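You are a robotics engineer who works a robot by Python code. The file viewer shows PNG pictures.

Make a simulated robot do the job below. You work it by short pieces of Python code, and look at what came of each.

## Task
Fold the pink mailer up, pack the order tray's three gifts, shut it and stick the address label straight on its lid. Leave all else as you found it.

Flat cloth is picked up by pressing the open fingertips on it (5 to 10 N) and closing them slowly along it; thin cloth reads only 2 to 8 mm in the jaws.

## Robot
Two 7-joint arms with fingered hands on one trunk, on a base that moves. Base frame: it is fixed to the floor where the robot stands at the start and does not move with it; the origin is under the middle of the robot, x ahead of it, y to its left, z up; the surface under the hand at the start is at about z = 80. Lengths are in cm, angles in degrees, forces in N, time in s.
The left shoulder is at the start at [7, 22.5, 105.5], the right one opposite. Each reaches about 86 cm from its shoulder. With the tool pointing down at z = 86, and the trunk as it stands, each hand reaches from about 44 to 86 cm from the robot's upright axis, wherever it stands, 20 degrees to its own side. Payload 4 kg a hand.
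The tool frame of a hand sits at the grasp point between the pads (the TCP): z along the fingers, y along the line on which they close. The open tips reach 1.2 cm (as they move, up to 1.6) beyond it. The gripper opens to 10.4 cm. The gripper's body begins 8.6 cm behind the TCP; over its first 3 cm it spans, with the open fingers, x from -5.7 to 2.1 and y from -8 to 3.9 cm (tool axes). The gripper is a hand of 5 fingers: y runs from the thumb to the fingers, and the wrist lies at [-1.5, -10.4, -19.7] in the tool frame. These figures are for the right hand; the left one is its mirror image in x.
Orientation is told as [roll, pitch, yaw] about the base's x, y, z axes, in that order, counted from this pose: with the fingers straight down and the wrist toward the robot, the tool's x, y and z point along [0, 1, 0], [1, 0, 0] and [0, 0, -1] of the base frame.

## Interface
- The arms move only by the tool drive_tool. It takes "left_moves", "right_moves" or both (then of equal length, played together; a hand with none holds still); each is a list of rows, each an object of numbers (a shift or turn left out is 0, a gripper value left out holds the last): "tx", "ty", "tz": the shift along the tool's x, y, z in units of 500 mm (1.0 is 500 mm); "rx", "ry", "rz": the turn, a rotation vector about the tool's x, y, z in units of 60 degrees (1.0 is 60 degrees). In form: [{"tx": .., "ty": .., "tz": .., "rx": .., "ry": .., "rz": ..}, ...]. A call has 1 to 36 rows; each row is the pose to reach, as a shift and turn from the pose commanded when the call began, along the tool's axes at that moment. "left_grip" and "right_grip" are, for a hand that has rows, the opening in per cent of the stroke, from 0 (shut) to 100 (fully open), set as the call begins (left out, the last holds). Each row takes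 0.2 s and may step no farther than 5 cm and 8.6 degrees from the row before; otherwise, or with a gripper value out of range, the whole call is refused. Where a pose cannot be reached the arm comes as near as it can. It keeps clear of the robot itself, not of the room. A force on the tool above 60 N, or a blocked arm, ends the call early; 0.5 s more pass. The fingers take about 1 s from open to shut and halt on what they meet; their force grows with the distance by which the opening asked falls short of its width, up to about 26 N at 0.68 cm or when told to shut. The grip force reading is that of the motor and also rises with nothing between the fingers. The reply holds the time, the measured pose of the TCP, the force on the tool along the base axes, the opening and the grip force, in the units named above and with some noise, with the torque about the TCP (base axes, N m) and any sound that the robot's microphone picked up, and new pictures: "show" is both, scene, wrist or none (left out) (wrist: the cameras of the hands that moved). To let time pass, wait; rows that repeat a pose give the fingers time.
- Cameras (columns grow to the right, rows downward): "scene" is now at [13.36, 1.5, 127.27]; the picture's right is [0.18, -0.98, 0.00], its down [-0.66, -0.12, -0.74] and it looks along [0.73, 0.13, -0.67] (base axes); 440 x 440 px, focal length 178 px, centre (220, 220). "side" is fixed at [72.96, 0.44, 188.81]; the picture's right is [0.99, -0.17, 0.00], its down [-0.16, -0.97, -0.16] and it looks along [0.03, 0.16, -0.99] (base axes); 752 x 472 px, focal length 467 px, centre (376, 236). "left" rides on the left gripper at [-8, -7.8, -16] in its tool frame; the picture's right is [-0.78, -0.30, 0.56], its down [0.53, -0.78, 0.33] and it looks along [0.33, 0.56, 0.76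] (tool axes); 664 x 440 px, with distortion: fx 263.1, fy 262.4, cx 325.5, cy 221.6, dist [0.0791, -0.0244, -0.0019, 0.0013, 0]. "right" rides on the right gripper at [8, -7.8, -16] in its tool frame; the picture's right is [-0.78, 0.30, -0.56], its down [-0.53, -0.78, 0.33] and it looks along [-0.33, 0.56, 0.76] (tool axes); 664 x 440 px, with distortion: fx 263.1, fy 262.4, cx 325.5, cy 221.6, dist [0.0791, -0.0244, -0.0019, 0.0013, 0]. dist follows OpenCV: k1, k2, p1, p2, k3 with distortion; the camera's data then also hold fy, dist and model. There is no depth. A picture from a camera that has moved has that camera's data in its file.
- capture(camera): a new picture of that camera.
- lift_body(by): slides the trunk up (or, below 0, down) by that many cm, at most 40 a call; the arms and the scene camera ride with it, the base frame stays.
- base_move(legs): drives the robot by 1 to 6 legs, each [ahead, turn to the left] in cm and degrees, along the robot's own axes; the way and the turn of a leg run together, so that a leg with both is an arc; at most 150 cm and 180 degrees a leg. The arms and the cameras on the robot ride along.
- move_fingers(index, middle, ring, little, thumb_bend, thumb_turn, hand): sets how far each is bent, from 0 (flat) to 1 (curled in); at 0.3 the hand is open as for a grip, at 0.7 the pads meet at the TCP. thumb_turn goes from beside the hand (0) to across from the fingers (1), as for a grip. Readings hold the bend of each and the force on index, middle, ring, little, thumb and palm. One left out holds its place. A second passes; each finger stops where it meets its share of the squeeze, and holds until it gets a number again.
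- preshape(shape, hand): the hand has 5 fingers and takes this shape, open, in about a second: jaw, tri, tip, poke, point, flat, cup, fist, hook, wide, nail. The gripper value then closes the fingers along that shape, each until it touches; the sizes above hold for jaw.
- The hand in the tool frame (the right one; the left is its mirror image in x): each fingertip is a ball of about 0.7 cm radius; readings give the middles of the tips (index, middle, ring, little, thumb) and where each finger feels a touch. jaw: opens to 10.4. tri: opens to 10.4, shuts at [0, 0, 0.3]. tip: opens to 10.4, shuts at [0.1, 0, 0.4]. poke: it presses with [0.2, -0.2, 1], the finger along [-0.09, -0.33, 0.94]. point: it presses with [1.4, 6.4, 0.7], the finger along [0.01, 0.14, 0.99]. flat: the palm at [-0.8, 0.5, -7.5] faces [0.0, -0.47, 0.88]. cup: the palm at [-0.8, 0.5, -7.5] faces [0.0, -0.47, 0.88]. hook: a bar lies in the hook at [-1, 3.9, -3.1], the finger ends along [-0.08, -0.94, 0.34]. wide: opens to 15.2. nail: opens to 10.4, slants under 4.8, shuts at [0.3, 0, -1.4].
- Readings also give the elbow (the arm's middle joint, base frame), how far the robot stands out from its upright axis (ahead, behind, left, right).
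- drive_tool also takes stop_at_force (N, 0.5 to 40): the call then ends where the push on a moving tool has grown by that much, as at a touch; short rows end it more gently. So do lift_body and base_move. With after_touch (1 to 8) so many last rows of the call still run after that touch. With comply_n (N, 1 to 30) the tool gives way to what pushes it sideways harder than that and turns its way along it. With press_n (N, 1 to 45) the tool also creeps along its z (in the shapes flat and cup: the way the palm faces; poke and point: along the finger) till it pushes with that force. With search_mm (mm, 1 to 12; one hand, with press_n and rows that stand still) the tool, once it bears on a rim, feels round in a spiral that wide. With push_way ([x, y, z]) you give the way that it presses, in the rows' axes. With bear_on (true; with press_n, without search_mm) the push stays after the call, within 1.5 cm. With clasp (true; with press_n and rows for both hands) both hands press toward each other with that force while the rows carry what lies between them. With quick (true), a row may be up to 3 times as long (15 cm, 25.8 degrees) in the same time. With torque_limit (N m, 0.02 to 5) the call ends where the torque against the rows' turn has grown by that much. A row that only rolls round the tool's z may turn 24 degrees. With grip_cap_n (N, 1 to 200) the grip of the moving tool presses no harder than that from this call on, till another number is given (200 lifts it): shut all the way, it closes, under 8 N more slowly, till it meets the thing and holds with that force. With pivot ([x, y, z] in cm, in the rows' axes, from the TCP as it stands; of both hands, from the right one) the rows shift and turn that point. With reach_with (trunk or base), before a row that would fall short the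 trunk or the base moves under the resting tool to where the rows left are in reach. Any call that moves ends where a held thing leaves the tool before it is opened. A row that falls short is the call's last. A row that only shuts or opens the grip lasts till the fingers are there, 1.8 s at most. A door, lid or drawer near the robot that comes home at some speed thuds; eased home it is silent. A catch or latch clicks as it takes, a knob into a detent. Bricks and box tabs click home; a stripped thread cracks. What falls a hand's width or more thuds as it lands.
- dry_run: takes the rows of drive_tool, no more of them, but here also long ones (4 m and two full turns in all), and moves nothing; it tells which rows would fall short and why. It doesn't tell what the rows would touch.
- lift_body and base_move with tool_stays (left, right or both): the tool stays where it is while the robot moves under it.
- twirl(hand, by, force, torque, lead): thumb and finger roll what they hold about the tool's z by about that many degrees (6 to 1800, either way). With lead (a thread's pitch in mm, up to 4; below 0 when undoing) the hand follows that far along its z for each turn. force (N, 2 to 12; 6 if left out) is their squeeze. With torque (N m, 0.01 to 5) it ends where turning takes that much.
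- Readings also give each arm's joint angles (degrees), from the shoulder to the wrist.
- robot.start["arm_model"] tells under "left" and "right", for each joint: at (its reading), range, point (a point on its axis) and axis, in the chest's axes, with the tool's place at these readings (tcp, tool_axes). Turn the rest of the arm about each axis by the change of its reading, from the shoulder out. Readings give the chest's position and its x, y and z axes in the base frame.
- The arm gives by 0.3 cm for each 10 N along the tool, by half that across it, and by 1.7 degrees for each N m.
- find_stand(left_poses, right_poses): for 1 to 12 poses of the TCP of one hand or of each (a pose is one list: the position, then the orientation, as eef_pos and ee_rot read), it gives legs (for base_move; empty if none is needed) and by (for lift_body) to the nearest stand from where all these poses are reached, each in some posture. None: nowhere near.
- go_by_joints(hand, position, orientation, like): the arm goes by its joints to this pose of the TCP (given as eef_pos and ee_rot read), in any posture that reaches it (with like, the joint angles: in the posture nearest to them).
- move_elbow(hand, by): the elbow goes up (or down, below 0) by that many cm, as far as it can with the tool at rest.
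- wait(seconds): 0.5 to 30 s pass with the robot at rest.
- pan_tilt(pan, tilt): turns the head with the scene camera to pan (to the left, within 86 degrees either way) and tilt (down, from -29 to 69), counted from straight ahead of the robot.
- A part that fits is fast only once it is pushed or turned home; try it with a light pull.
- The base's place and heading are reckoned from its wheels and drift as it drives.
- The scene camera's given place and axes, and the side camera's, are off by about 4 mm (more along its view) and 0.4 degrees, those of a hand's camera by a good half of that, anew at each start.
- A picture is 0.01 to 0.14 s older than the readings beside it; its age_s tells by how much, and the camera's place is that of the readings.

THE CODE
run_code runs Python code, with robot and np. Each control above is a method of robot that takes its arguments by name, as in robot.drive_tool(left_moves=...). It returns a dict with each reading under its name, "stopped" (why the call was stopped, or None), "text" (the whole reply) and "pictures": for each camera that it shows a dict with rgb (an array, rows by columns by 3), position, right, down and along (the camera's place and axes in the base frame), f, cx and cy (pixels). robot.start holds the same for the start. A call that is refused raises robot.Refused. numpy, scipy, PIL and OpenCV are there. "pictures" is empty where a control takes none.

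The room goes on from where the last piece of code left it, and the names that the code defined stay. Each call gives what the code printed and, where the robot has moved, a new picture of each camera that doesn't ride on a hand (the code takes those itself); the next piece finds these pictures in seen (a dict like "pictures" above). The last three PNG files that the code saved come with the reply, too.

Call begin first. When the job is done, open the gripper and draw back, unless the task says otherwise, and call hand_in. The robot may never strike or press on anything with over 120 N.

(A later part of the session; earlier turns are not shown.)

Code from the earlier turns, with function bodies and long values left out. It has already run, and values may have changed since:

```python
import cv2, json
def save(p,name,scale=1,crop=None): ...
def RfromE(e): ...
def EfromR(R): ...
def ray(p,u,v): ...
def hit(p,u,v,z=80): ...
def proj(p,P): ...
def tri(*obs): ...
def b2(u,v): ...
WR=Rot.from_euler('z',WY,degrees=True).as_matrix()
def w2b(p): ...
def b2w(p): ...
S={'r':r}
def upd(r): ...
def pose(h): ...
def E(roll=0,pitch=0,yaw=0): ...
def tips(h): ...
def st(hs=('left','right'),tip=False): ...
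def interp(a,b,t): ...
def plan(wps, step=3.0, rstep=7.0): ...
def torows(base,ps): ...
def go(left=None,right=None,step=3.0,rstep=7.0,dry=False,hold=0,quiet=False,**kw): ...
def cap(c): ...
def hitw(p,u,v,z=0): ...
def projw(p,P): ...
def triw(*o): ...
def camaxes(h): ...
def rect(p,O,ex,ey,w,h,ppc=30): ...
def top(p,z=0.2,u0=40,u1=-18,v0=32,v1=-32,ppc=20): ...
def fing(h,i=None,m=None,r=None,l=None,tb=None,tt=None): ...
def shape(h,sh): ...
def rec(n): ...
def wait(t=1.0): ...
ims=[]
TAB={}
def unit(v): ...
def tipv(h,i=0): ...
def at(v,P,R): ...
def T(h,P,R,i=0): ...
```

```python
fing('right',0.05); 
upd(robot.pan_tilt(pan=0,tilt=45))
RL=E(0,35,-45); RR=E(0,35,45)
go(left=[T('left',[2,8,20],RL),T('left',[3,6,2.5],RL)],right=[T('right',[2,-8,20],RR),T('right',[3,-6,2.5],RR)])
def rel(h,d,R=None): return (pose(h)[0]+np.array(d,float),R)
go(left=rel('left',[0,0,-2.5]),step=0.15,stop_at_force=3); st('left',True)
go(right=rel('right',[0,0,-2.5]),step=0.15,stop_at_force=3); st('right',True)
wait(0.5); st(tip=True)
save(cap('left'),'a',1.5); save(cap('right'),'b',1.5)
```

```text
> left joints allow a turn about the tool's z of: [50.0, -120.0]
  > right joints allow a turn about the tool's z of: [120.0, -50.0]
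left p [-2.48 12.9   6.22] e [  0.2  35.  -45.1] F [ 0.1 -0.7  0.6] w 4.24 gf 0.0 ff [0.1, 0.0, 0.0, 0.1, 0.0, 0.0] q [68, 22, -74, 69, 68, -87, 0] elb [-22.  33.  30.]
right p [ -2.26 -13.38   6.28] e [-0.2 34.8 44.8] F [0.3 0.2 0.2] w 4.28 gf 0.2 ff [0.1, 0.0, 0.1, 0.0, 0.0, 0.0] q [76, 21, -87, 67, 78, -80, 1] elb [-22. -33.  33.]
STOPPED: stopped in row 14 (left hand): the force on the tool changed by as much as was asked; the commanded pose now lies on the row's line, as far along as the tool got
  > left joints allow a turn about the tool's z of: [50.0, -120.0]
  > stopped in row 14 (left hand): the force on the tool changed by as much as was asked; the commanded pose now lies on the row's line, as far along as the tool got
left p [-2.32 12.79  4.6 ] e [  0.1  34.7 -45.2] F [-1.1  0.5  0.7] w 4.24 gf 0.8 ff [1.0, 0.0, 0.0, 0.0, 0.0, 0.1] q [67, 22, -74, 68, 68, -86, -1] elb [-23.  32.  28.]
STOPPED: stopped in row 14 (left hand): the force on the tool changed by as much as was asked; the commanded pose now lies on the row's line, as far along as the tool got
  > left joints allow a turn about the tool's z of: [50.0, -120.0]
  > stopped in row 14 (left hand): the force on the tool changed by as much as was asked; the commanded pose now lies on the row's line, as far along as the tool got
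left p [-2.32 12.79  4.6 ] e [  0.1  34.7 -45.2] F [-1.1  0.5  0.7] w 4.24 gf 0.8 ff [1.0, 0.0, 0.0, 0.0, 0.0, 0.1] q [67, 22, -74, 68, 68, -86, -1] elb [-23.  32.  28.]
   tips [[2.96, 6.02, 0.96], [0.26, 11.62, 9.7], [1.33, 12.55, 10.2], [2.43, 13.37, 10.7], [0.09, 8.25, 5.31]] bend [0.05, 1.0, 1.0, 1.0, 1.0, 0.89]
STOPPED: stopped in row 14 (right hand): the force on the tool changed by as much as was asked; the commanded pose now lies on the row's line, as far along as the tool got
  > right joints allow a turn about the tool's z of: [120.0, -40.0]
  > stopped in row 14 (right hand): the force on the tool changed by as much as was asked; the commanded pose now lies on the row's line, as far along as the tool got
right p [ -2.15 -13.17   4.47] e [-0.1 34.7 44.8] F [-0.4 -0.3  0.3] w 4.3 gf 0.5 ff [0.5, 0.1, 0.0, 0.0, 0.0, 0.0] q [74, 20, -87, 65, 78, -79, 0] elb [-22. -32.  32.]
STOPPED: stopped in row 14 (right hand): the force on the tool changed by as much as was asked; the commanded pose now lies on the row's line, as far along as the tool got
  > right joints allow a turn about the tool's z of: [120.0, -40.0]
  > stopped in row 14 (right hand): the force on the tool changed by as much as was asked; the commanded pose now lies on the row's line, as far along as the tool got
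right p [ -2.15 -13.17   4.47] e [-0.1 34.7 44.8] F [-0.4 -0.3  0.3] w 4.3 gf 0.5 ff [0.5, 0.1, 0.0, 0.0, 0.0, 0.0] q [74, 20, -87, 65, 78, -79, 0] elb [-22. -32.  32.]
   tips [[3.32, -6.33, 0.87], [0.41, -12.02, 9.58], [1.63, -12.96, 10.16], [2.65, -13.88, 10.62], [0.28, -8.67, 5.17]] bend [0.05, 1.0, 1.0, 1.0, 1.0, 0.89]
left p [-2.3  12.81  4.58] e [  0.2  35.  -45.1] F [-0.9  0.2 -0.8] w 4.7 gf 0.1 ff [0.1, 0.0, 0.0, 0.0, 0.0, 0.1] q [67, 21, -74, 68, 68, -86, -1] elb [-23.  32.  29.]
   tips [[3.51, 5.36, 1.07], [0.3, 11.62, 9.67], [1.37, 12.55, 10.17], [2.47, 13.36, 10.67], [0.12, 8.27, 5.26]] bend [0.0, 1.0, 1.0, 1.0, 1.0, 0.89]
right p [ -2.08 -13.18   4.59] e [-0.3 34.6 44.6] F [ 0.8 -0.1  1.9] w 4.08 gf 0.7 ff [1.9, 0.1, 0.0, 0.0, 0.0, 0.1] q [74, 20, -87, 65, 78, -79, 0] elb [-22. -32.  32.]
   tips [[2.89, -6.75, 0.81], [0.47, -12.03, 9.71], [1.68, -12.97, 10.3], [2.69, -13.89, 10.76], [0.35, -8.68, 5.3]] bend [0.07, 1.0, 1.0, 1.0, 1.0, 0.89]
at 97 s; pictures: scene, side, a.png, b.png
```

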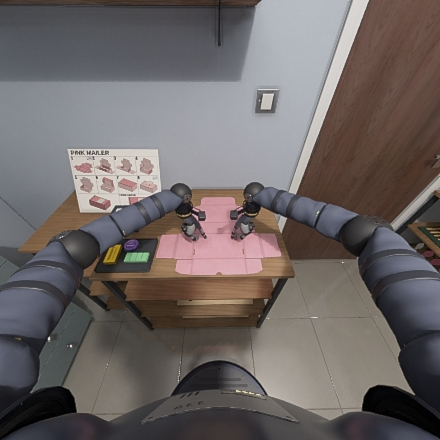

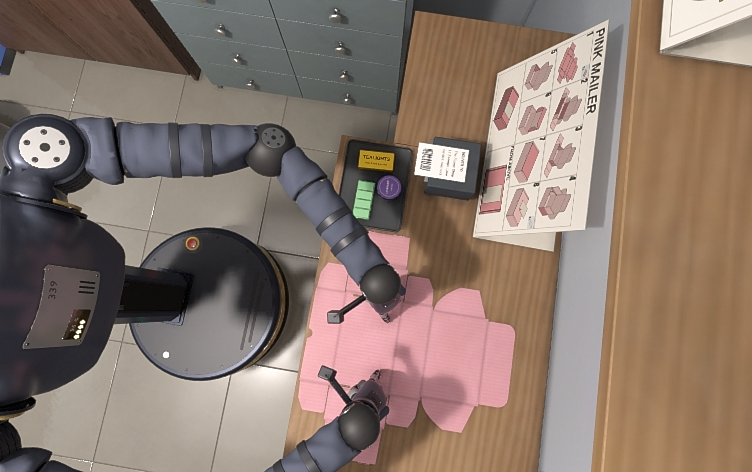

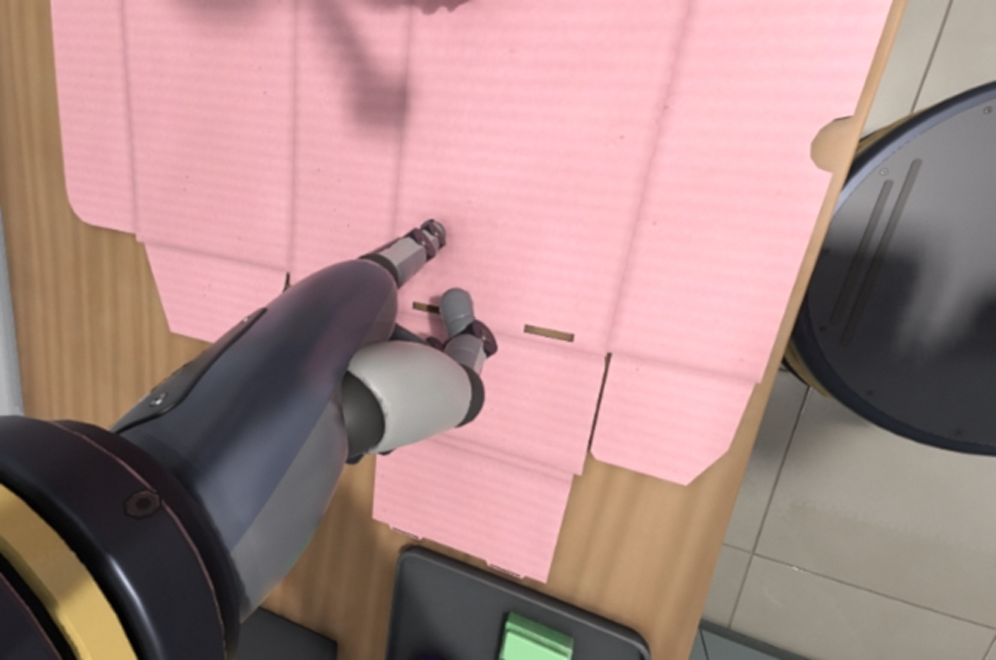

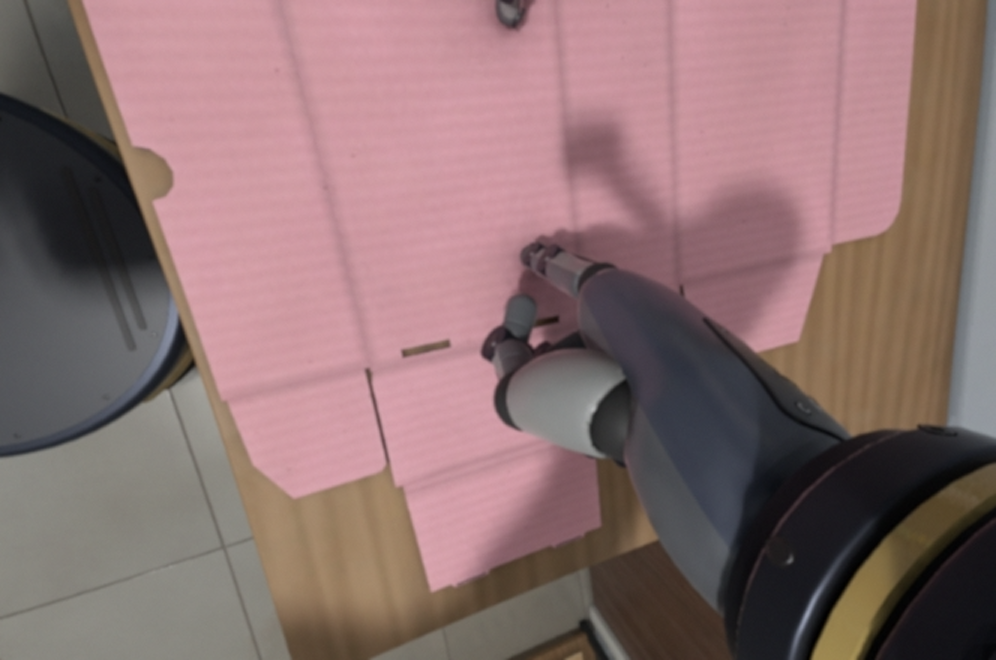

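```python
def brief(h,i=0):
    r=S['r']; print(h,'tcp',pose(h)[0],'tip',tips(h)[i],'bend',r[h+'_bend'],'ff',r[h+'_finger forces'],'F',(WR.T@np.array(r[h+'_force'])).round(1), ('STOP '+r['stopped'][:60]) if r.get('stopped') else '')
for k in range(3):
    go(left=rel('left',[0,0,-0.15]),right=rel('right',[0,0,-0.1]),hold=2,quiet=True); brief('left'); brief('right')
wait(1); brief('left'); brief('right')
print(S['r']['text'])
```

```text
left tcp [-2.38 12.78  4.47] tip [3.75 5.08 1.12] bend [0.0, 1.0, 1.0, 1.0, 1.0, 0.89] ff [0.0, 0.0, 0.1, 0.0, 0.0, 0.0] F [-0.7 -0.2  0. ] 
right tcp [ -2.1  -13.29   4.36] tip [ 3.77 -5.64  1.01] bend [0.0, 1.0, 1.0, 1.0, 1.0, 0.89] ff [0.2, 0.1, 0.1, 0.0, 0.0, 0.0] F [-0.   0.3  0.9] 
left tcp [-2.36 12.86  4.15] tip [3.99 4.79 0.98] bend [0.0, 1.0, 1.0, 1.0, 1.0, 0.89] ff [0.0, 0.0, 0.0, 0.0, 0.0, 0.1] F [-0.5 -0.5  1.1] 
right tcp [ -2.23 -13.35   4.41] tip [ 3.77 -5.52  1.06] bend [0.0, 1.0, 1.0, 1.0, 1.0, 0.89] ff [0.6, 0.1, 0.0, 0.1, 0.0, 0.0] F [-0.9  0.   0.4] 
left tcp [-2.3  12.86  4.13] tip [4.1  4.53 0.94] bend [0.0, 1.0, 1.0, 1.0, 1.0, 0.89] ff [0.1, 0.1, 0.0, 0.1, 0.1, 0.0] F [-0.6  0.1  0.2] 
right tcp [ -2.2  -13.37   4.38] tip [ 3.96 -5.45  1.23] bend [0.0, 1.0, 1.0, 1.0, 1.0, 0.89] ff [0.1, 0.1, 0.1, 0.0, 0.0, 0.0] F [ 0.4  0.7 -0.5] 
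left tcp [-2.27 12.86  4.11] tip [4.22 4.67 0.94] bend [0.0, 1.0, 1.0, 1.0, 1.0, 0.89] ff [0.4, 0.0, 0.1, 0.0, 0.0, 0.0] F [ 0.  -0.7  0.2] 
right tcp [ -2.19 -13.36   4.37] tip [ 3.99 -5.45  1.25] bend [0.0, 1.0, 1.0, 1.0, 1.0, 0.89] ff [0.1, 0.1, 0.0, 0.0, 0.0, 0.0] F [-0.2 -0.1  0.4] 
time_s: 101.2
left_eef_pos: [71.67, 6.61, 84.11]
left_ee_rot: [0.2, 35.0, -63.8]
left_force: [-0.2, -0.7, 0.2]
left_mean force: [-0.36, 0.27, 0.37]
left_torque: [-0.05, 0.01, -0.02]
left_gripper_width: 5.23
left_grasp_force: 0.3
left_shape: fingers
left_bend: [0.0, 1.0, 1.0, 1.0, 1.0, 0.89]
left_finger forces: [0.4, 0.0, 0.1, 0.0, 0.0, 0.0]
left_fingertips: [[-1.17, 10.32, -3.36], [1.02, -0.73, -5.7], [2.44, -0.93, -6.16], [3.79, -1.06, -6.68], [-1.48, 3.64, -3.39]]
left_joint angles: [66.5, 21.3, -74.5, 67.3, 67.4, -85.3, -0.8]
left_elbow: [58.41, 31.56, 108.61]
right_eef_pos: [63.34, -18.25, 84.37]
right_ee_rot: [-0.2, 34.8, 26.0]
right_force: [-0.2, 0.0, 0.4]
right_mean force: [-0.47, 0.32, -0.11]
right_torque: [-0.03, -0.01, 0.01]
right_gripper_width: 4.97
right_grasp_force: 0.1
right_shape: fingers
right_bend: [0.0, 1.0, 1.0, 1.0, 1.0, 0.89]
right_finger forces: [0.1, 0.1, 0.0, 0.0, 0.0, 0.0]
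right_fingertips: [[1.26, 9.96, -3.13], [-1.0, -0.75, -5.7], [-2.52, -0.91, -6.29], [-3.89, -1.11, -6.71], [1.48, 3.63, -3.37]]
right_joint angles: [73.8, 20.2, -87.4, 65.0, 77.3, -78.7, -0.2]
right_elbow: [38.01, -29.92, 111.85]
trunk travel left (down, up): [-70.0, 24.0]
robot x, y, heading: [13.3, 12.78, -19.5]
stands out: [66.5, 27.0, 40.4, 39.0]
chest position: [13.56, 12.76, 120.52]
chest axes: [[0.9425, -0.3342, -0.0002], [0.3342, 0.9425, 0.0], [0.0001, -0.0001, 1.0]]
head pan, tilt: [-0.1, 44.9]
at 101 s; pictures: scene, side
```

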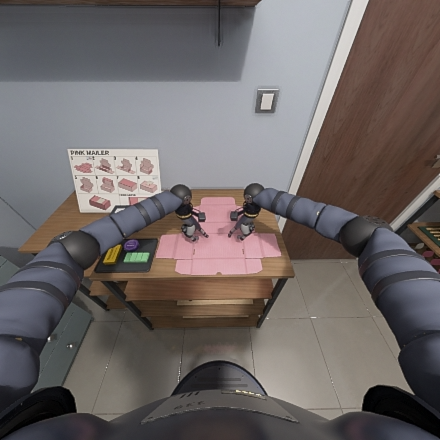

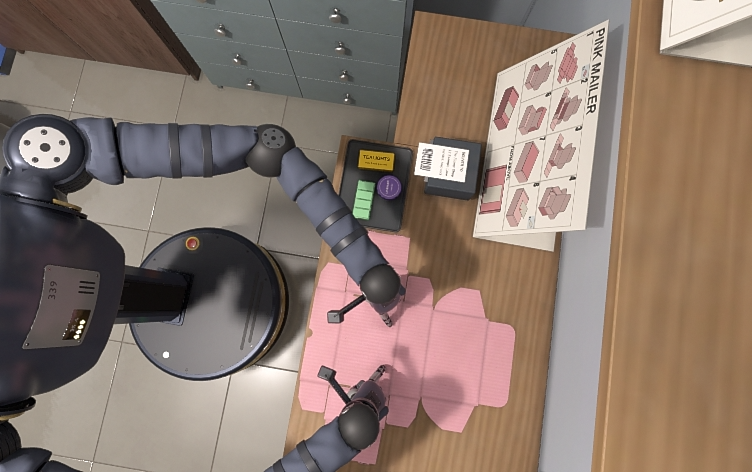

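```python
go(left=rel('left',[0,0,4]),right=rel('right',[0,0,4]),hold=2,quiet=True); print(tipv('left'),tipv('right'))
shape('left','point'); shape('right','poke'); wait(1.5); print(tipv('left'),tipv('right'))
RL=E(0,15,-45); RR=E(0,0,45)
go(left=T('left',[3,6,1.6],RL),right=T('right',[3,-6,1.6],RR),step=1.5,quiet=True); brief('left'); brief('right')
for k in range(7):
    go(left=rel('left',[0,0,-0.2 if S['r']['left_force'][2]<5 else 0]),right=rel('right',[0,0,-0.2 if S['r']['right_force'][2]<5 else 0]),hold=2,quiet=True); brief('left'); brief('right')
wait(2); brief('left'); brief('right')
```

```text
[-1.17 10.32 -3.36] [ 1.26  9.96 -3.13]
[-1.24  5.87  0.32] [0.22 0.04 0.32]
left tcp [ 0.05 10.9   3.52] tip [3.14 6.09 1.68] bend [0.29, 1.0, 1.0, 1.0, 0.99, 0.87] ff [0.0, 0.0, 0.0, 0.0, 0.1, 0.0] F [ 0.9  0.1 -0.9] 
right tcp [ 3.22 -6.13  1.98] tip [ 3.09 -5.95  1.66] bend [0.71, 0.93, 0.95, 0.96, 1.0, 1.0] ff [0.0, 0.1, 0.0, 0.0, 0.0, 0.0] F [0.1 0.8 0.3] 
left tcp [ 0.07 11.    3.37] tip [3.16 6.19 1.53] bend [0.29, 1.0, 1.0, 1.0, 0.99, 0.87] ff [0.1, 0.0, 0.0, 0.0, 0.1, 0.1] F [ 0.  -0.6  0.9] 
right tcp [ 3.13 -6.16  1.66] tip [ 3.   -5.98  1.34] bend [0.71, 0.93, 0.95, 0.96, 1.0, 1.0] ff [0.0, 0.0, 0.1, 0.1, 0.0, 0.0] F [ 1.2 -0.7 -0.3] 
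left tcp [ 0.04 10.91  3.24] tip [3.14 6.1  1.4 ] bend [0.29, 1.0, 1.0, 1.0, 0.99, 0.87] ff [0.1, 0.0, 0.0, 0.1, 0.1, 0.1] F [-0.2  0.   0.1] 
right tcp [ 3.14 -6.16  1.62] tip [ 3.01 -5.98  1.3 ] bend [0.71, 0.93, 0.95, 0.96, 1.0, 1.0] ff [0.0, 0.0, 0.0, 0.0, 0.0, 0.0] F [-0.5  1.1 -0.9] 
left tcp [ 0.01 10.96  2.98] tip [3.1  6.15 1.14] bend [0.29, 1.0, 1.0, 1.0, 0.99, 0.87] ff [0.0, 0.1, 0.0, 0.1, 0.0, 0.0] F [ 0.4 -0.7 -0.9] 
right tcp [ 3.11 -6.18  1.46] tip [ 2.98 -6.    1.14] bend [0.71, 0.93, 0.95, 0.96, 1.0, 1.0] ff [2.2, 0.0, 0.0, 0.0, 0.0, 0.1] F [-0.3  0.4  1.9] 
left tcp [ 0.07 10.99  2.75] tip [3.17 6.18 0.91] bend [0.29, 1.0, 1.0, 1.0, 0.99, 0.87] ff [0.5, 0.0, 0.0, 0.1, 0.0, 0.1] F [-0.4  0.9  0.2] 
right tcp [ 3.24 -6.14  1.46] tip [ 3.18 -5.91  1.19] bend [0.71, 0.93, 0.95, 0.96, 1.0, 1.0] ff [4.7, 0.2, 0.0, 0.0, 0.0, 0.0] F [ 0.7 -0.7  4.5] 
left tcp [-0.05 10.91  2.71] tip [3.2  5.65 1.1 ] bend [0.29, 1.0, 1.0, 1.0, 0.99, 0.87] ff [3.2, 0.1, 0.1, 0.0, 0.0, 0.0] F [-0.9  0.4  2.9] 
right tcp [ 3.24 -6.14  1.49] tip [ 3.18 -5.91  1.22] bend [0.71, 0.93, 0.95, 0.96, 1.0, 1.0] ff [7.6, 0.0, 0.0, 0.0, 0.1, 0.0] F [0.  0.9 7.3] 
left tcp [ 0.03 10.94  2.47] tip [3.25 5.9  0.85] bend [0.3, 1.0, 1.0, 1.0, 0.99, 0.87] ff [5.5, 0.0, 0.1, 0.1, 0.1, 0.0] F [-1.2  2.2  5.9] 
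right tcp [ 3.23 -6.14  1.48] tip [ 3.17 -5.91  1.21] bend [0.71, 0.93, 0.95, 0.96, 1.0, 1.0] ff [6.6, 0.0, 0.1, 0.0, 0.0, 0.0] F [ 0.4 -0.6  7.2] 
left tcp [ 0.02 10.96  2.44] tip [3.29 5.72 0.9 ] bend [0.29, 1.0, 1.0, 1.0, 0.99, 0.87] ff [5.2, 0.0, 0.0, 0.0, 0.0, 0.1] F [-1.7  1.9  4.6] 
right tcp [ 3.23 -6.14  1.46] tip [ 3.17 -5.91  1.19] bend [0.71, 0.93, 0.95, 0.96, 1.0, 1.0] ff [5.9, 0.1, 0.1, 0.0, 0.0, 0.0] F [-0.6 -0.5  5.9] 
left tcp [ 0.04 10.96  2.44] tip [3.39 5.68 0.87] bend [0.28, 1.0, 1.0, 1.0, 0.99, 0.87] ff [3.9, 0.0, 0.0, 0.0, 0.1, 0.1] F [-0.3  1.4  4.4] 
right tcp [ 3.2  -6.17  1.49] tip [ 3.16 -6.05  1.24] bend [0.71, 0.93, 0.95, 0.96, 1.0, 1.0] ff [7.8, 0.1, 0.0, 0.0, 0.0, 0.0] F [-1.9 -1.4  7.9]
at 116 s; pictures: scene, side
```

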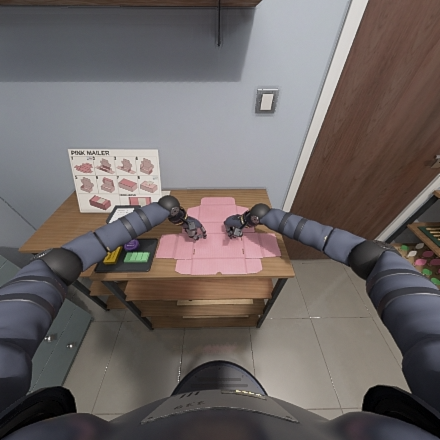

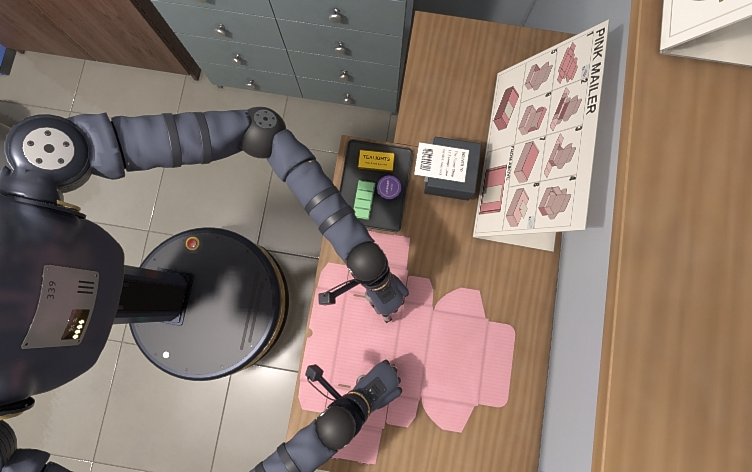

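```python
go(left=rel('left',[-3,0,0]),right=rel('right',[-3,0,0]),step=0.4,hold=1,quiet=True); brief('left'); brief('right')
go(left=rel('left',[-3.5,0,0]),right=rel('right',[-3.5,0,0]),step=0.4,hold=1,quiet=True); brief('left'); brief('right')
save(top(cap('side'),u0=35,u1=-25,ppc=14),'a')
```

```text
left tcp [-3.04 10.93  2.54] tip [0.27 5.53 1.01] bend [0.29, 1.0, 1.0, 1.0, 0.99, 0.87] ff [3.7, 0.0, 0.0, 0.0, 0.0, 0.0] F [ 1.6 -0.5  3.7] 
right tcp [ 0.39 -6.05  1.41] tip [ 0.36 -5.93  1.16] bend [0.7, 0.93, 0.95, 0.96, 1.0, 1.0] ff [5.9, 0.0, 0.1, 0.1, 0.0, 0.0] F [1.8 0.8 5.2] 
left tcp [-6.51 10.87  2.47] tip [-3.15  5.62  0.93] bend [0.28, 1.0, 1.0, 1.0, 0.99, 0.87] ff [4.0, 0.0, 0.0, 0.0, 0.0, 0.0] F [ 0.9 -0.4  3.3] 
right tcp [-3.19 -6.03  1.27] tip [-3.33 -5.94  0.96] bend [0.71, 0.93, 0.95, 0.96, 1.0, 1.0] ff [6.0, 0.0, 0.0, 0.1, 0.0, 0.1] F [2.5 1.3 6. ]
at 121 s; pictures: scene, side, a.png
```

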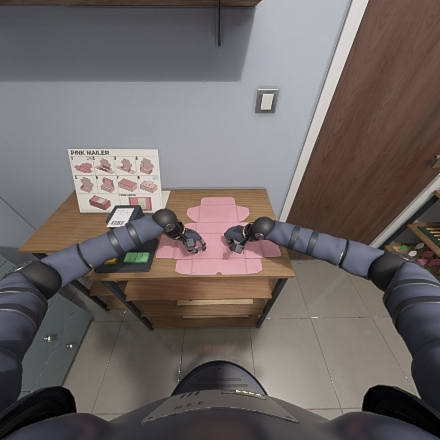

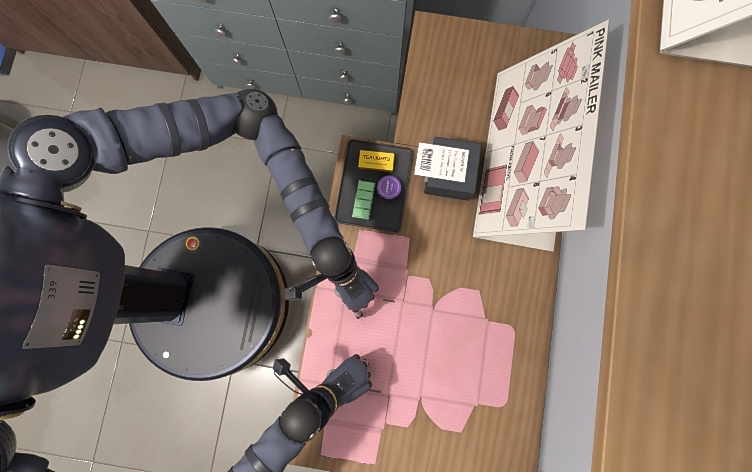

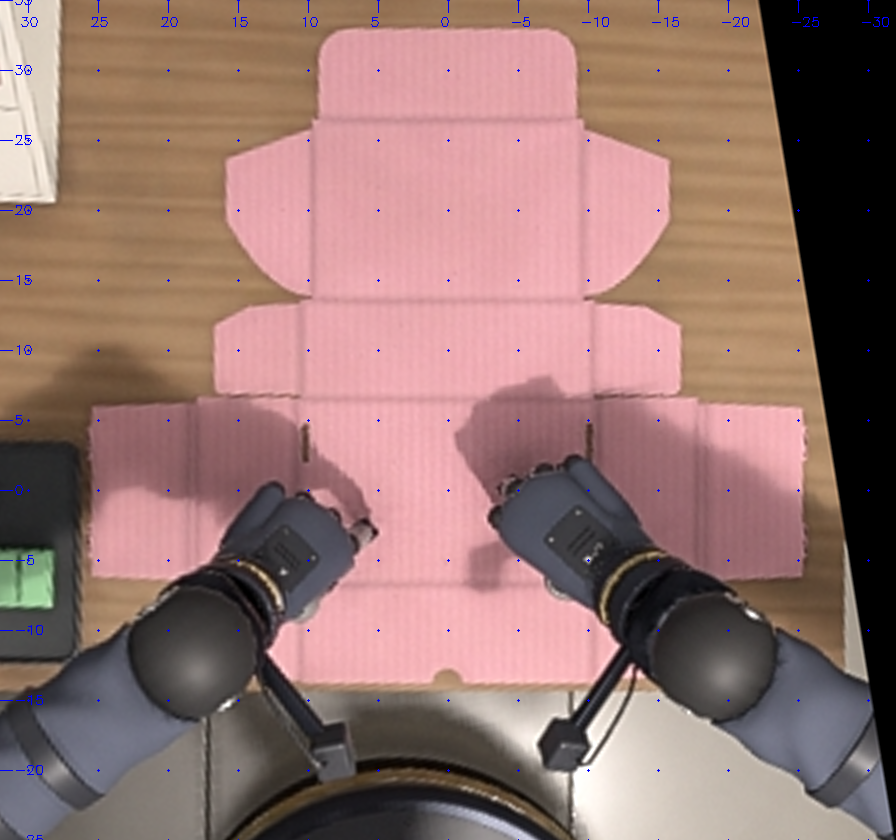

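```python
go(left=rel('left',[0,0,6]),right=rel('right',[0,0,6]),quiet=True)
shape('left','flat'); shape('right','flat'); wait(1.5); print(S['r']['left_fingertips'],S['r']['right_fingertips'])
RL=E(0,-5,-40); RR=E(0,-5,40)
go(left=[T('left',[4,7,6],RL,1),T('left',[4,7,1.7],RL,1)],right=[T('right',[4,-7,6],RR,1),T('right',[4,-7,1.7],RR,1)],step=2,quiet=True); st(tip=True)
def Fz(h): return S['r'].get(h+'_mean force',S['r'][h+'_force'])[2]
def pressdown(hs,F=5,dz=0.15,n=12,i=0,verbose=False):
    if isinstance(hs,str): hs=[hs]
    for k in range(n):
        mv={h:rel(h,[0,0,-dz if Fz(h)<F else 0]) for h in hs}
        if all(Fz(h)>=F for h in hs): break
        go(**mv,hold=2,quiet=True)
        if verbose:
            for h in hs: brief(h,i)
    for h in hs: brief(h,i)
pressdown(['left','right'],5,i=1,verbose=True)
```

```text
[[-1.08, 9.59, -2.5], [1.09, 10.58, -1.87], [3.32, 9.79, -2.47], [5.45, 7.66, -3.58], [-4.08, 5.61, -4.73]] [[1.05, 9.35, -2.14], [-1.13, 10.58, -1.96], [-3.19, 9.67, -2.41], [-5.44, 7.61, -3.59], [4.16, 5.58, -4.69]]
  > left joints allow a turn about the tool's z of: [170.0, -130.0]
  > right joints allow a turn about the tool's z of: [120.0, -170.0]
left p [-4.69 12.77 -1.04] e [  0.1  -5.  -40. ] F [-0.2  0.6  0.2] w 9.59 gf 0.0 ff [0.0, 0.1, 0.0, 0.0, 0.0, 0.0] q [43, 44, -66, 98, 47, -42, 14] elb [-34.  44.  23.]
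   tips [[1.76, 5.94, 2.28], [3.96, 6.93, 1.75], [4.75, 9.18, 2.28], [4.41, 12.24, 3.2], [-3.35, 6.31, 4.15]] bend [0.01, 0.0, 0.0, 0.0, 0.32, 0.0]
right p [ -4.64 -12.75  -1.24] e [ 0.1 -4.9 40.2] F [-0.   0.1 -0.7] w 0.0 gf 0.1 ff [0.0, 0.0, 0.0, 0.0, 0.0, 0.0] q [53, 44, -80, 96, 48, -36, 20] elb [-33. -45.  26.]
   tips [[1.66, -6.06, 1.69], [4.01, -6.82, 1.53], [4.63, -9.1, 1.98], [4.44, -12.21, 2.98], [-3.38, -6.25, 3.92]] bend [0.01, 0.0, 0.01, 0.0, 0.7, 0.0]
left tcp [-4.57 12.84 -1.  ] tip [4.08 7.01 1.79] bend [0.01, 0.0, 0.0, 0.0, 0.32, 0.0] ff [0.0, 0.0, 0.0, 0.0, 0.0, 0.1] F [ 0.5  0.2 -0.2] 
right tcp [ -4.63 -12.77  -1.27] tip [ 4.03 -6.86  1.5 ] bend [0.01, 0.0, 0.01, 0.0, 0.7, 0.0] ff [0.0, 0.0, 0.0, 0.1, 0.1, 0.0] F [ 0.2 -0.3 -0.4] 
left tcp [-4.69 12.96 -1.03] tip [3.95 7.13 1.77] bend [0.01, 0.0, 0.0, 0.0, 0.32, 0.0] ff [0.0, 0.0, 0.0, 0.0, 0.0, 0.1] F [ 0.3 -0.6 -0.2] 
right tcp [ -4.6  -12.7   -1.38] tip [ 4.06 -6.78  1.39] bend [0.01, 0.0, 0.01, 0.0, 0.7, 0.0] ff [0.0, 0.0, 0.0, 0.0, 0.1, 0.0] F [ 0.7 -1.1  0.2] 
left tcp [-4.64 13.01 -1.5 ] tip [4.01 7.18 1.3 ] bend [0.01, 0.0, 0.0, 0.0, 0.32, 0.0] ff [0.1, 0.1, 0.0, 0.1, 0.0, 0.0] F [-0.2 -0.1  0.4] 
right tcp [ -4.76 -12.61  -1.66] tip [ 3.89 -6.68  1.11] bend [0.01, 0.0, 0.01, 0.0, 0.7, 0.0] ff [0.0, 0.1, 0.1, 0.1, 0.1, 0.1] F [ 0.8 -0.2  0.1] 
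left tcp [-4.57 12.95 -1.64] tip [4.07 7.11 1.16] bend [0.01, 0.0, 0.0, 0.0, 0.32, 0.0] ff [0.0, 0.1, 0.1, 0.1, 0.0, 0.1] F [ 1.3 -0.8  0.2] 
right tcp [ -4.69 -12.65  -1.78] tip [ 3.96 -6.72  0.99] bend [0.01, 0.0, 0.01, 0.0, 0.7, 0.0] ff [0.0, 0.1, 0.0, 0.0, 0.0, 0.0] F [-0.7 -0.  -0.2] 
left tcp [-4.54 13.04 -1.73] tip [4.11 7.21 1.06] bend [0.01, 0.0, 0.0, 0.0, 0.32, 0.0] ff [0.0, 0.1, 0.1, 0.1, 0.1, 0.1] F [ 0.3 -0.4  0.1] 
right tcp [ -4.58 -12.59  -1.95] tip [ 4.05 -6.74  0.91] bend [0.01, 0.0, 0.01, 0.0, 0.7, 0.0] ff [0.2, 0.3, 0.0, 0.1, 0.0, 0.1] F [ 0.  -0.3 -0.5] 
left tcp [-4.66 12.86 -1.78] tip [3.98 7.03 1.02] bend [0.01, 0.0, 0.0, 0.0, 0.32, 0.0] ff [0.0, 0.1, 0.0, 0.0, 0.1, 0.0] F [-0.5 -0.2  0.6] 
right tcp [ -4.61 -12.73  -2.18] tip [ 4.12 -6.84  0.67] bend [0.0, 0.0, 0.01, 0.0, 0.7, 0.0] ff [0.1, 1.0, 0.0, 0.1, 0.0, 0.0] F [-0.9  0.2  0.4] 
left tcp [-4.58 12.86 -2.  ] tip [4.03 6.83 0.95] bend [0.01, 0.0, 0.0, 0.0, 0.32, 0.0] ff [0.0, 0.2, 0.0, 0.1, 0.1, 0.1] F [0.3 0.  0.7] 
right tcp [ -4.58 -12.72  -2.22] tip [ 4.04 -6.75  0.77] bend [0.0, 0.0, 0.01, 0.0, 0.7, 0.0] ff [0.2, 1.9, 0.0, 0.0, 0.1, 0.1] F [0.7 0.4 2.4] 
left tcp [-4.64 12.83 -2.23] tip [4.09 7.   0.77] bend [0.01, 0.0, 0.0, 0.0, 0.32, 0.0] ff [0.1, 1.7, 0.0, 0.0, 0.1, 0.1] F [-0.9  0.4  2.2] 
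right tcp [ -4.66 -12.76  -2.26] tip [ 4.09 -6.85  0.79] bend [0.0, 0.0, 0.01, 0.0, 0.7, 0.0] ff [0.0, 3.3, 0.0, 0.0, 0.0, 0.0] F [1.  0.  3.5] 
left tcp [-4.59 12.87 -2.21] tip [4.13 7.03 0.84] bend [0.01, 0.0, 0.0, 0.0, 0.32, 0.0] ff [0.0, 2.8, 0.0, 0.0, 0.0, 0.0] F [-0.5 -0.3  3.1] 
right tcp [ -4.48 -12.63  -2.37] tip [ 4.04 -6.84  0.79] bend [0.0, 0.0, 0.01, 0.0, 0.7, 0.0] ff [0.0, 3.9, 0.0, 0.0, 0.0, 0.0] F [-0.1  0.2  3.3] 
left tcp [-4.63 12.68 -2.24] tip [4.02 6.78 0.91] bend [0.01, 0.0, 0.0, 0.0, 0.32, 0.0] ff [0.0, 3.5, 0.0, 0.1, 0.0, 0.1] F [0.4 0.1 2.8] 
right tcp [ -4.48 -12.63  -2.41] tip [ 4.21 -6.7   0.68] bend [0.0, 0.0, 0.01, 0.0, 0.7, 0.0] ff [0.0, 5.4, 0.1, 0.1, 0.0, 0.1] F [-0.2 -1.6  5.7] 
left tcp [-4.6  12.73 -2.27] tip [4.04 6.76 0.82] bend [0.01, 0.0, 0.0, 0.0, 0.32, 0.0] ff [0.0, 4.4, 0.1, 0.0, 0.0, 0.0] F [0.7 0.8 4.5] 
right tcp [ -4.48 -12.61  -2.4 ] tip [ 4.21 -6.7   0.71] bend [0.0, 0.0, 0.01, 0.0, 0.7, 0.0] ff [0.0, 5.4, 0.0, 0.1, 0.1, 0.1] F [ 0.  -1.4  4.6] 
left tcp [-4.61 12.84 -2.33] tip [4.  6.9 0.8] bend [0.01, 0.0, 0.0, 0.0, 0.32, 0.0] ff [0.1, 5.3, 0.0, 0.0, 0.0, 0.0] F [ 0.7 -0.2  4.6] 
right tcp [ -4.48 -12.62  -2.4 ] tip [ 4.22 -6.7   0.71] bend [0.0, 0.0, 0.01, 0.0, 0.7, 0.0] ff [0.1, 5.5, 0.0, 0.0, 0.1, 0.1] F [-0.7  0.6  6.1] 
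left tcp [-4.61 12.84 -2.33] tip [4.  6.9 0.8] bend [0.01, 0.0, 0.0, 0.0, 0.32, 0.0] ff [0.1, 5.3, 0.0, 0.0, 0.0, 0.0] F [ 0.7 -0.2  4.6] 
right tcp [ -4.48 -12.62  -2.4 ] tip [ 4.22 -6.7   0.71] bend [0.0, 0.0, 0.01, 0.0, 0.7, 0.0] ff [0.1, 5.5, 0.0, 0.0, 0.1, 0.1] F [-0.7  0.6  6.1]
at 138 s; pictures: scene, side
```

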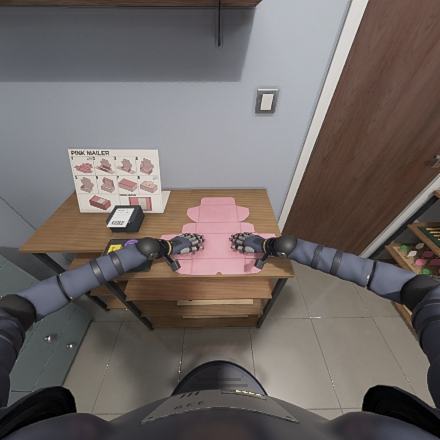

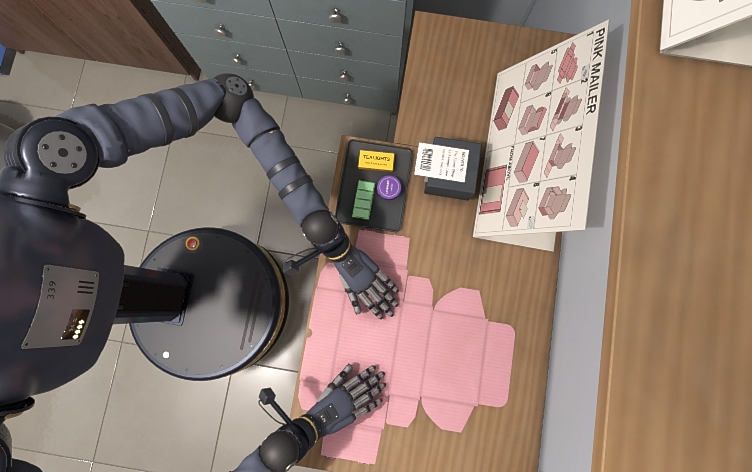

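```python
go(left=rel('left',[-3,0,0]),right=rel('right',[-3,0,0]),step=0.4,hold=1,quiet=True); brief('left',1); brief('right',1)
save(top(cap('side'),u0=35,u1=-25,ppc=14),'a')
```

```text
left tcp [-7.27 12.89 -2.32] tip [1.3  7.15 0.75] bend [0.01, 0.01, 0.0, 0.0, 0.32, 0.0] ff [0.0, 6.0, 0.0, 0.0, 0.0, 0.0] F [1.8 0.8 5.2] 
right tcp [ -7.57 -12.66  -2.22] tip [ 1.09 -6.89  0.96] bend [0.0, 0.0, 0.01, 0.0, 0.7, 0.0] ff [0.0, 4.9, 0.1, 0.0, 0.0, 0.1] F [ 1.6 -0.5  5.1]
at 140 s; pictures: scene, side, a.png
```

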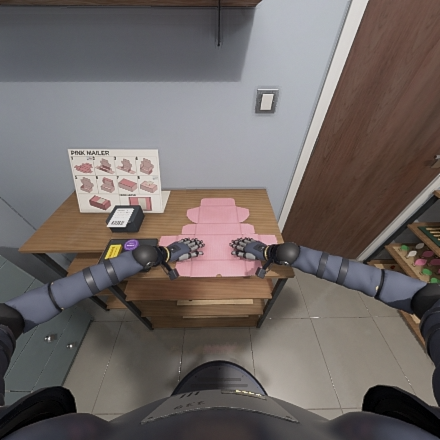

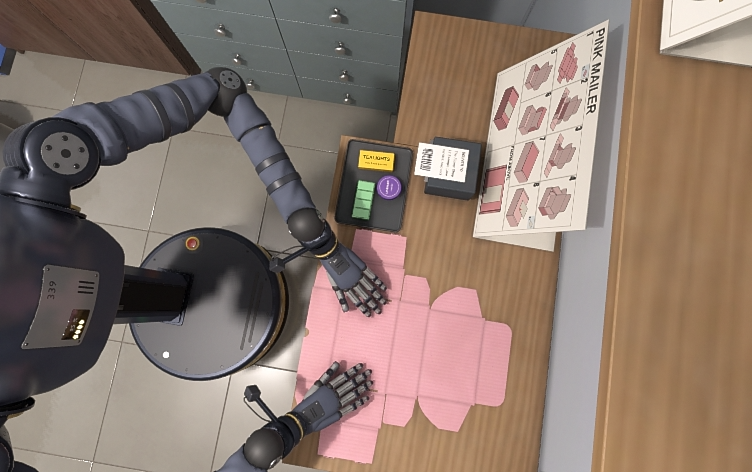

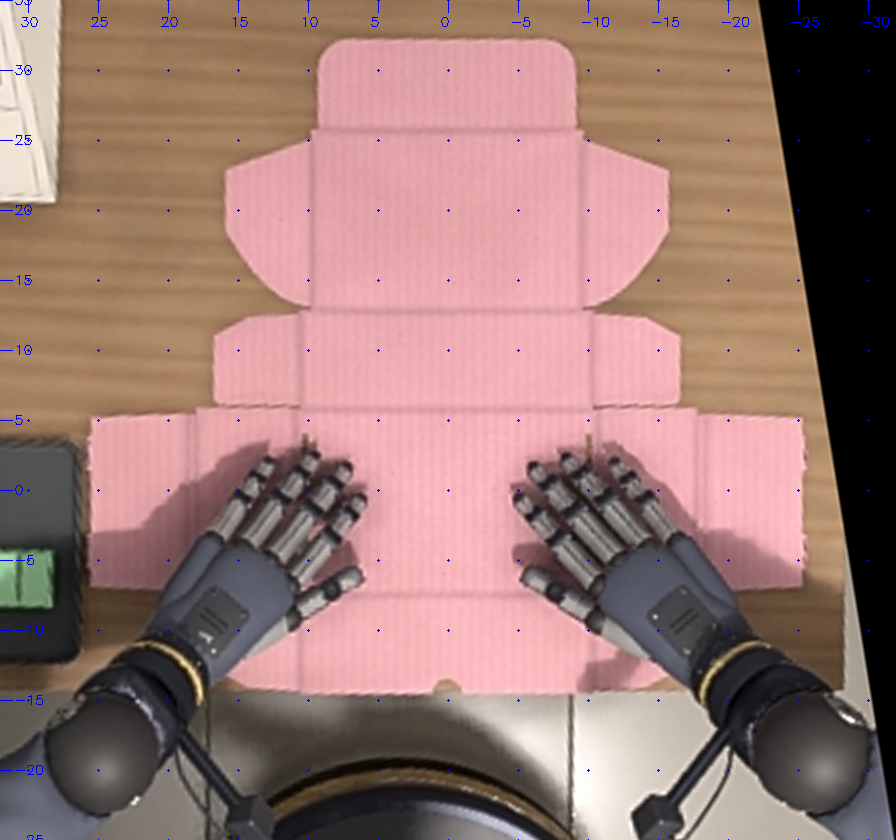

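```python
go(left=rel('left',[0,0,1.5]),right=rel('right',[0,0,1.5]),quiet=True)
RL=E(0,-13,-30); RR=E(0,-13,30)
go(left=[T('left',[4.5,7,2.5],RL,1),T('left',[4.5,7,1.1],RL,1)],right=[T('right',[4.5,-7,2.5],RR,1),T('right',[4.5,-7,1.1],RR,1)],step=1.5,quiet=True)
pressdown(['left','right'],8,dz=0.2,i=1)
go(left=rel('left',[-3,0,0]),right=rel('right',[-3,0,0]),step=0.4,hold=1,quiet=True); brief('left',1); brief('right',1)
save(top(cap('side'),u0=35,u1=-25,ppc=14),'a')
```

```text
left tcp [-3.97 10.98 -3.9 ] tip [5.1  7.   0.72] bend [0.0, 0.0, 0.0, 0.0, 0.32, 0.0] ff [0.6, 6.9, 0.3, 0.0, 0.0, 0.0] F [0.8 1.  7.6] 
right tcp [ -3.95 -10.72  -3.92] tip [ 5.07 -6.8   0.85] bend [0.0, 0.0, 0.0, 0.0, 0.7, 0.0] ff [0.0, 8.0, 0.4, 0.0, 0.0, 0.0] F [-0.3 -0.6  8.6] 
left tcp [-7.05 10.98 -3.79] tip [2.05 7.05 0.81] bend [0.0, 0.0, 0.0, 0.0, 0.32, 0.0] ff [0.5, 7.5, 0.3, 0.0, 0.1, 0.0] F [2.7 0.9 8.7] 
right tcp [ -6.79 -10.92  -3.93] tip [ 2.33 -7.    0.73] bend [0.0, 0.0, 0.0, 0.0, 0.7, 0.0] ff [0.0, 8.3, 0.0, 0.0, 0.0, 0.0] F [ 2.8 -0.   8.3]
at 157 s; pictures: scene, side, a.png
```

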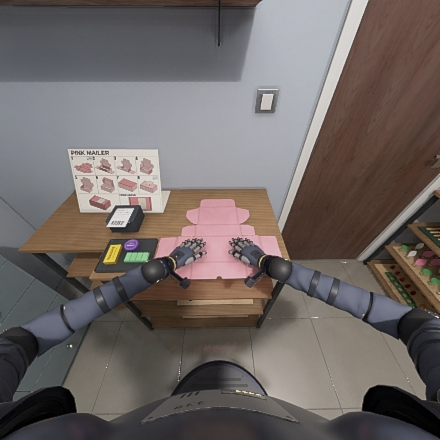

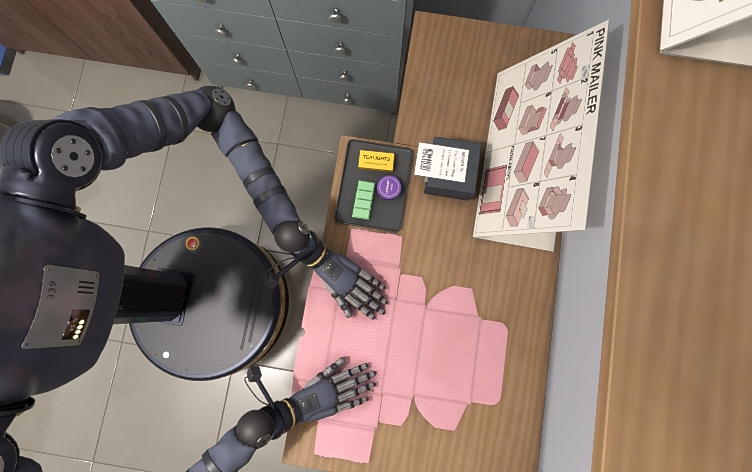

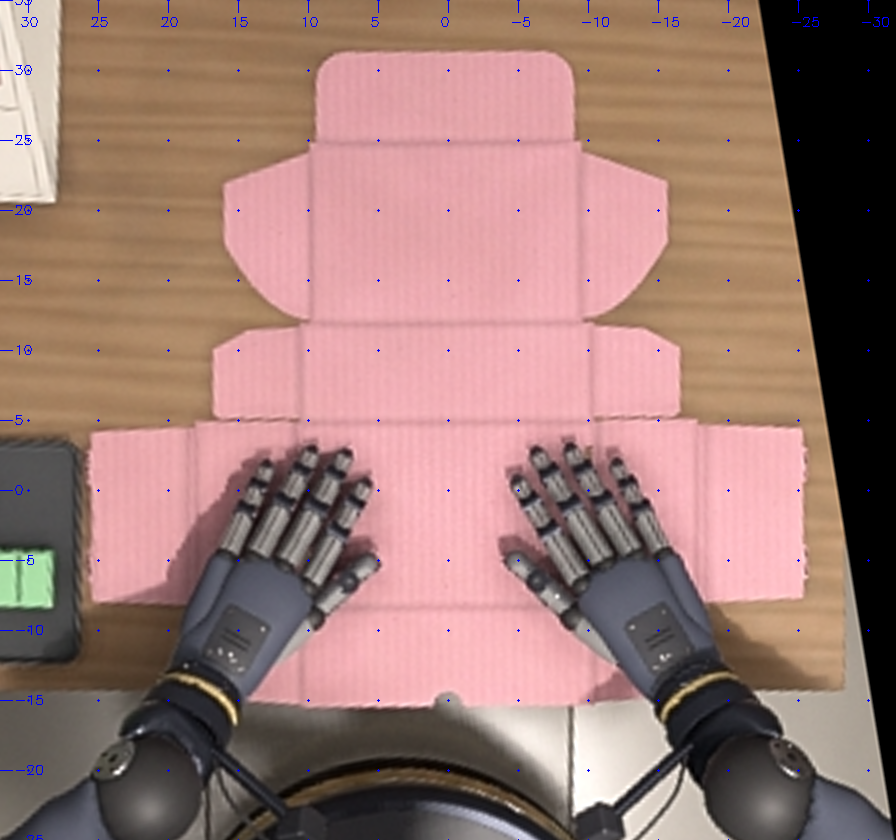

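```python
go(right=[rel('right',[0,0,6]),([2,-21.5,8],E(0,8,5))],quiet=True)
shape('right','nail'); go(right=(None,None),right_grip=35,hold=6,quiet=True); print(S['r']['right_fingertips'])
RR=E(0,8,5)
go(right=T('right',[6.5,-22,1.6],RR),step=1.5,quiet=True); st('right',True)
pressdown('right',2,dz=0.15,verbose=True)
save(cap('right'),'a',2,(200,60,520,380))
```

```text
[[0.25, 2.41, -1.37], [-0.92, -0.43, -4.67], [-2.52, -0.68, -5.54], [-3.57, -0.81, -6.17], [0.17, -2.59, -1.48]]
  > right joints allow a turn about the tool's z of: [100.0, -70.0]
right p [  3.97 -22.55   0.58] e [-0.4  8.2  5.2] F [-0.7  0.2 -0.6] w 3.53 gf 0.2 ff [0.0, 0.0, 0.0, 0.0, 0.0, 0.1] q [56, 36, -67, 76, 47, -60, 35] elb [-30. -41.  26.]
   tips [[6.52, -22.06, 1.59], [4.29, -23.41, 5.27], [4.31, -25.01, 6.18], [4.37, -26.05, 6.83], [1.61, -22.58, 2.41]] bend [0.67, 0.93, 0.95, 0.96, 0.47, 1.0]
right tcp [  3.87 -22.53   0.5 ] tip [  6.42 -22.03   1.51] bend [0.67, 0.93, 0.95, 0.96, 0.47, 1.0] ff [0.0, 0.1, 0.1, 0.1, 0.1, 0.1] F [0.4 0.9 0.8] 
right tcp [  3.81 -22.49   0.18] tip [  6.36 -22.     1.19] bend [0.67, 0.93, 0.95, 0.96, 0.47, 1.0] ff [0.1, 0.1, 0.0, 0.0, 0.0, 0.0] F [-0.2 -0.5  0.2] 
right tcp [  3.78 -22.56   0.08] tip [  6.33 -22.06   1.09] bend [0.67, 0.93, 0.95, 0.96, 0.47, 1.0] ff [0.0, 0.0, 0.1, 0.0, 0.1, 0.0] F [ 0.7 -0.2  1.1] 
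right tcp [  3.81 -22.39   0.  ] tip [  6.36 -21.9    1.01] bend [0.67, 0.93, 0.95, 0.96, 0.47, 1.0] ff [0.0, 0.1, 0.0, 0.1, 0.0, 0.0] F [0.5 0.6 0.2] 
right tcp [  3.91 -22.46  -0.25] tip [  6.46 -21.97   0.76] bend [0.67, 0.93, 0.95, 0.96, 0.47, 1.0] ff [0.0, 0.0, 0.0, 0.0, 0.0, 0.1] F [-0.  -1.2  0.4] 
right tcp [  3.86 -22.46  -0.27] tip [  6.51 -22.09   0.77] bend [0.67, 0.93, 0.95, 0.96, 0.47, 1.0] ff [0.7, 0.0, 0.0, 0.0, 0.1, 0.0] F [-0.5  0.7  0.4] 
right tcp [  3.9  -22.48  -0.35] tip [  6.54 -22.1    0.7 ] bend [0.68, 0.93, 0.95, 0.96, 0.47, 1.0] ff [3.2, 0.1, 0.1, 0.1, 0.0, 0.0] F [-0.4 -0.9  4. ] 
right tcp [  3.9  -22.48  -0.35] tip [  6.54 -22.1    0.7 ] bend [0.68, 0.93, 0.95, 0.96, 0.47, 1.0] ff [3.2, 0.1, 0.1, 0.1, 0.0, 0.0] F [-0.4 -0.9  4. ]
at 171 s; pictures: scene, side, a.png
```

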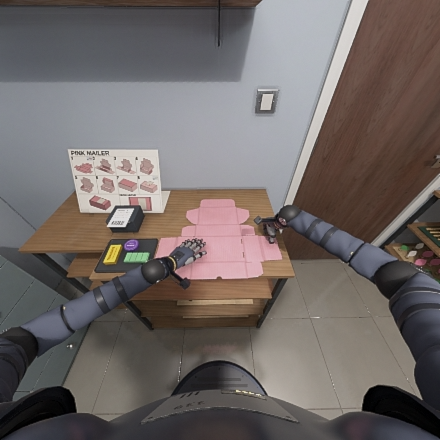

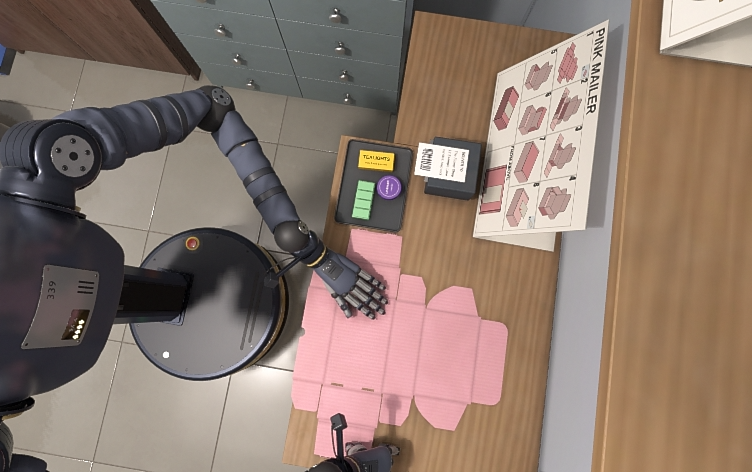

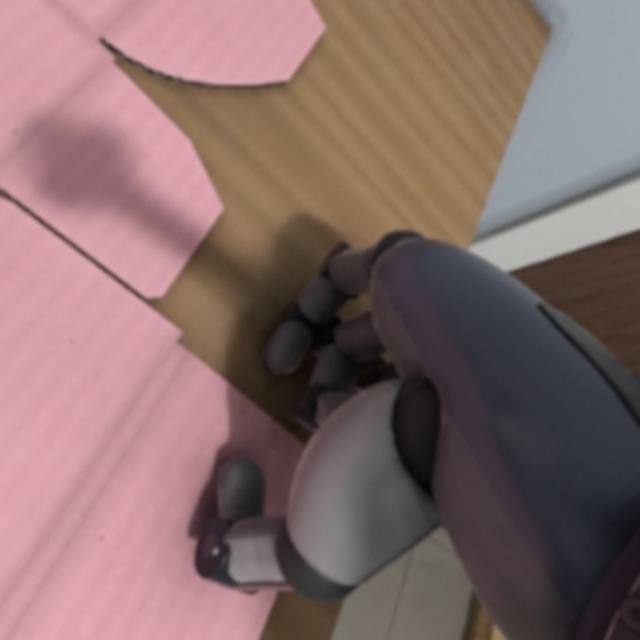

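```python
ims=[]
for k in range(6):
    go(right=rel('right',[-0.5,0,0]),step=0.15,hold=2,quiet=True); brief('right')
    ims.append(cv2.resize(cap('right')['rgb'][130:350,220:440],None,fx=2.2,fy=2.2,interpolation=cv2.INTER_CUBIC))
    if abs(S['r']['right_force'][0])>7: break
while len(ims)<6: ims.append(ims[-1]*0)
def grid(ims,n=3):
    ims=list(ims)
    while len(ims)%n: ims.append(ims[-1]*0)
    return np.vstack([np.hstack(ims[i:i+n]) for i in range(0,len(ims),n)])
save(grid(ims),'a')
```

```text
right tcp [  3.39 -22.44  -0.38] tip [  6.1  -22.05   0.67] bend [0.66, 0.93, 0.95, 0.96, 0.46, 1.0] ff [4.0, 0.0, 0.0, 0.0, 0.0, 0.0] F [1.1 0.8 4.6] 
right tcp [  3.   -22.42  -0.41] tip [  5.65 -21.95   0.57] bend [0.67, 0.93, 0.95, 0.96, 0.46, 1.0] ff [3.5, 0.0, 0.0, 0.1, 0.0, 0.0] F [2.1 0.5 5.1] 
right tcp [  2.54 -22.45  -0.31] tip [  5.19 -21.98   0.68] bend [0.67, 0.93, 0.95, 0.96, 0.47, 1.0] ff [4.1, 0.0, 0.0, 0.0, 0.0, 0.0] F [1.1 0.1 4. ] 
right tcp [  1.96 -22.49  -0.27] tip [  4.53 -22.03   0.63] bend [0.66, 0.93, 0.95, 0.96, 0.46, 1.0] ff [3.5, 0.1, 0.0, 0.1, 0.1, 0.0] F [2.3 0.4 2.9] 
right tcp [  1.45 -22.46  -0.31] tip [  4.09 -21.92   0.73] bend [0.67, 0.93, 0.95, 0.96, 0.46, 1.0] ff [4.1, 0.0, 0.0, 0.1, 0.0, 0.1] F [ 1.5 -0.   2.7] 
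right tcp [  0.81 -22.47  -0.4 ] tip [  3.58 -21.99   0.59] bend [0.66, 0.93, 0.95, 0.96, 0.46, 1.0] ff [4.2, 0.0, 0.0, 0.0, 0.0, 0.0] F [1.8 0.5 3.5]
at 179 s; pictures: scene, side, a.png
```

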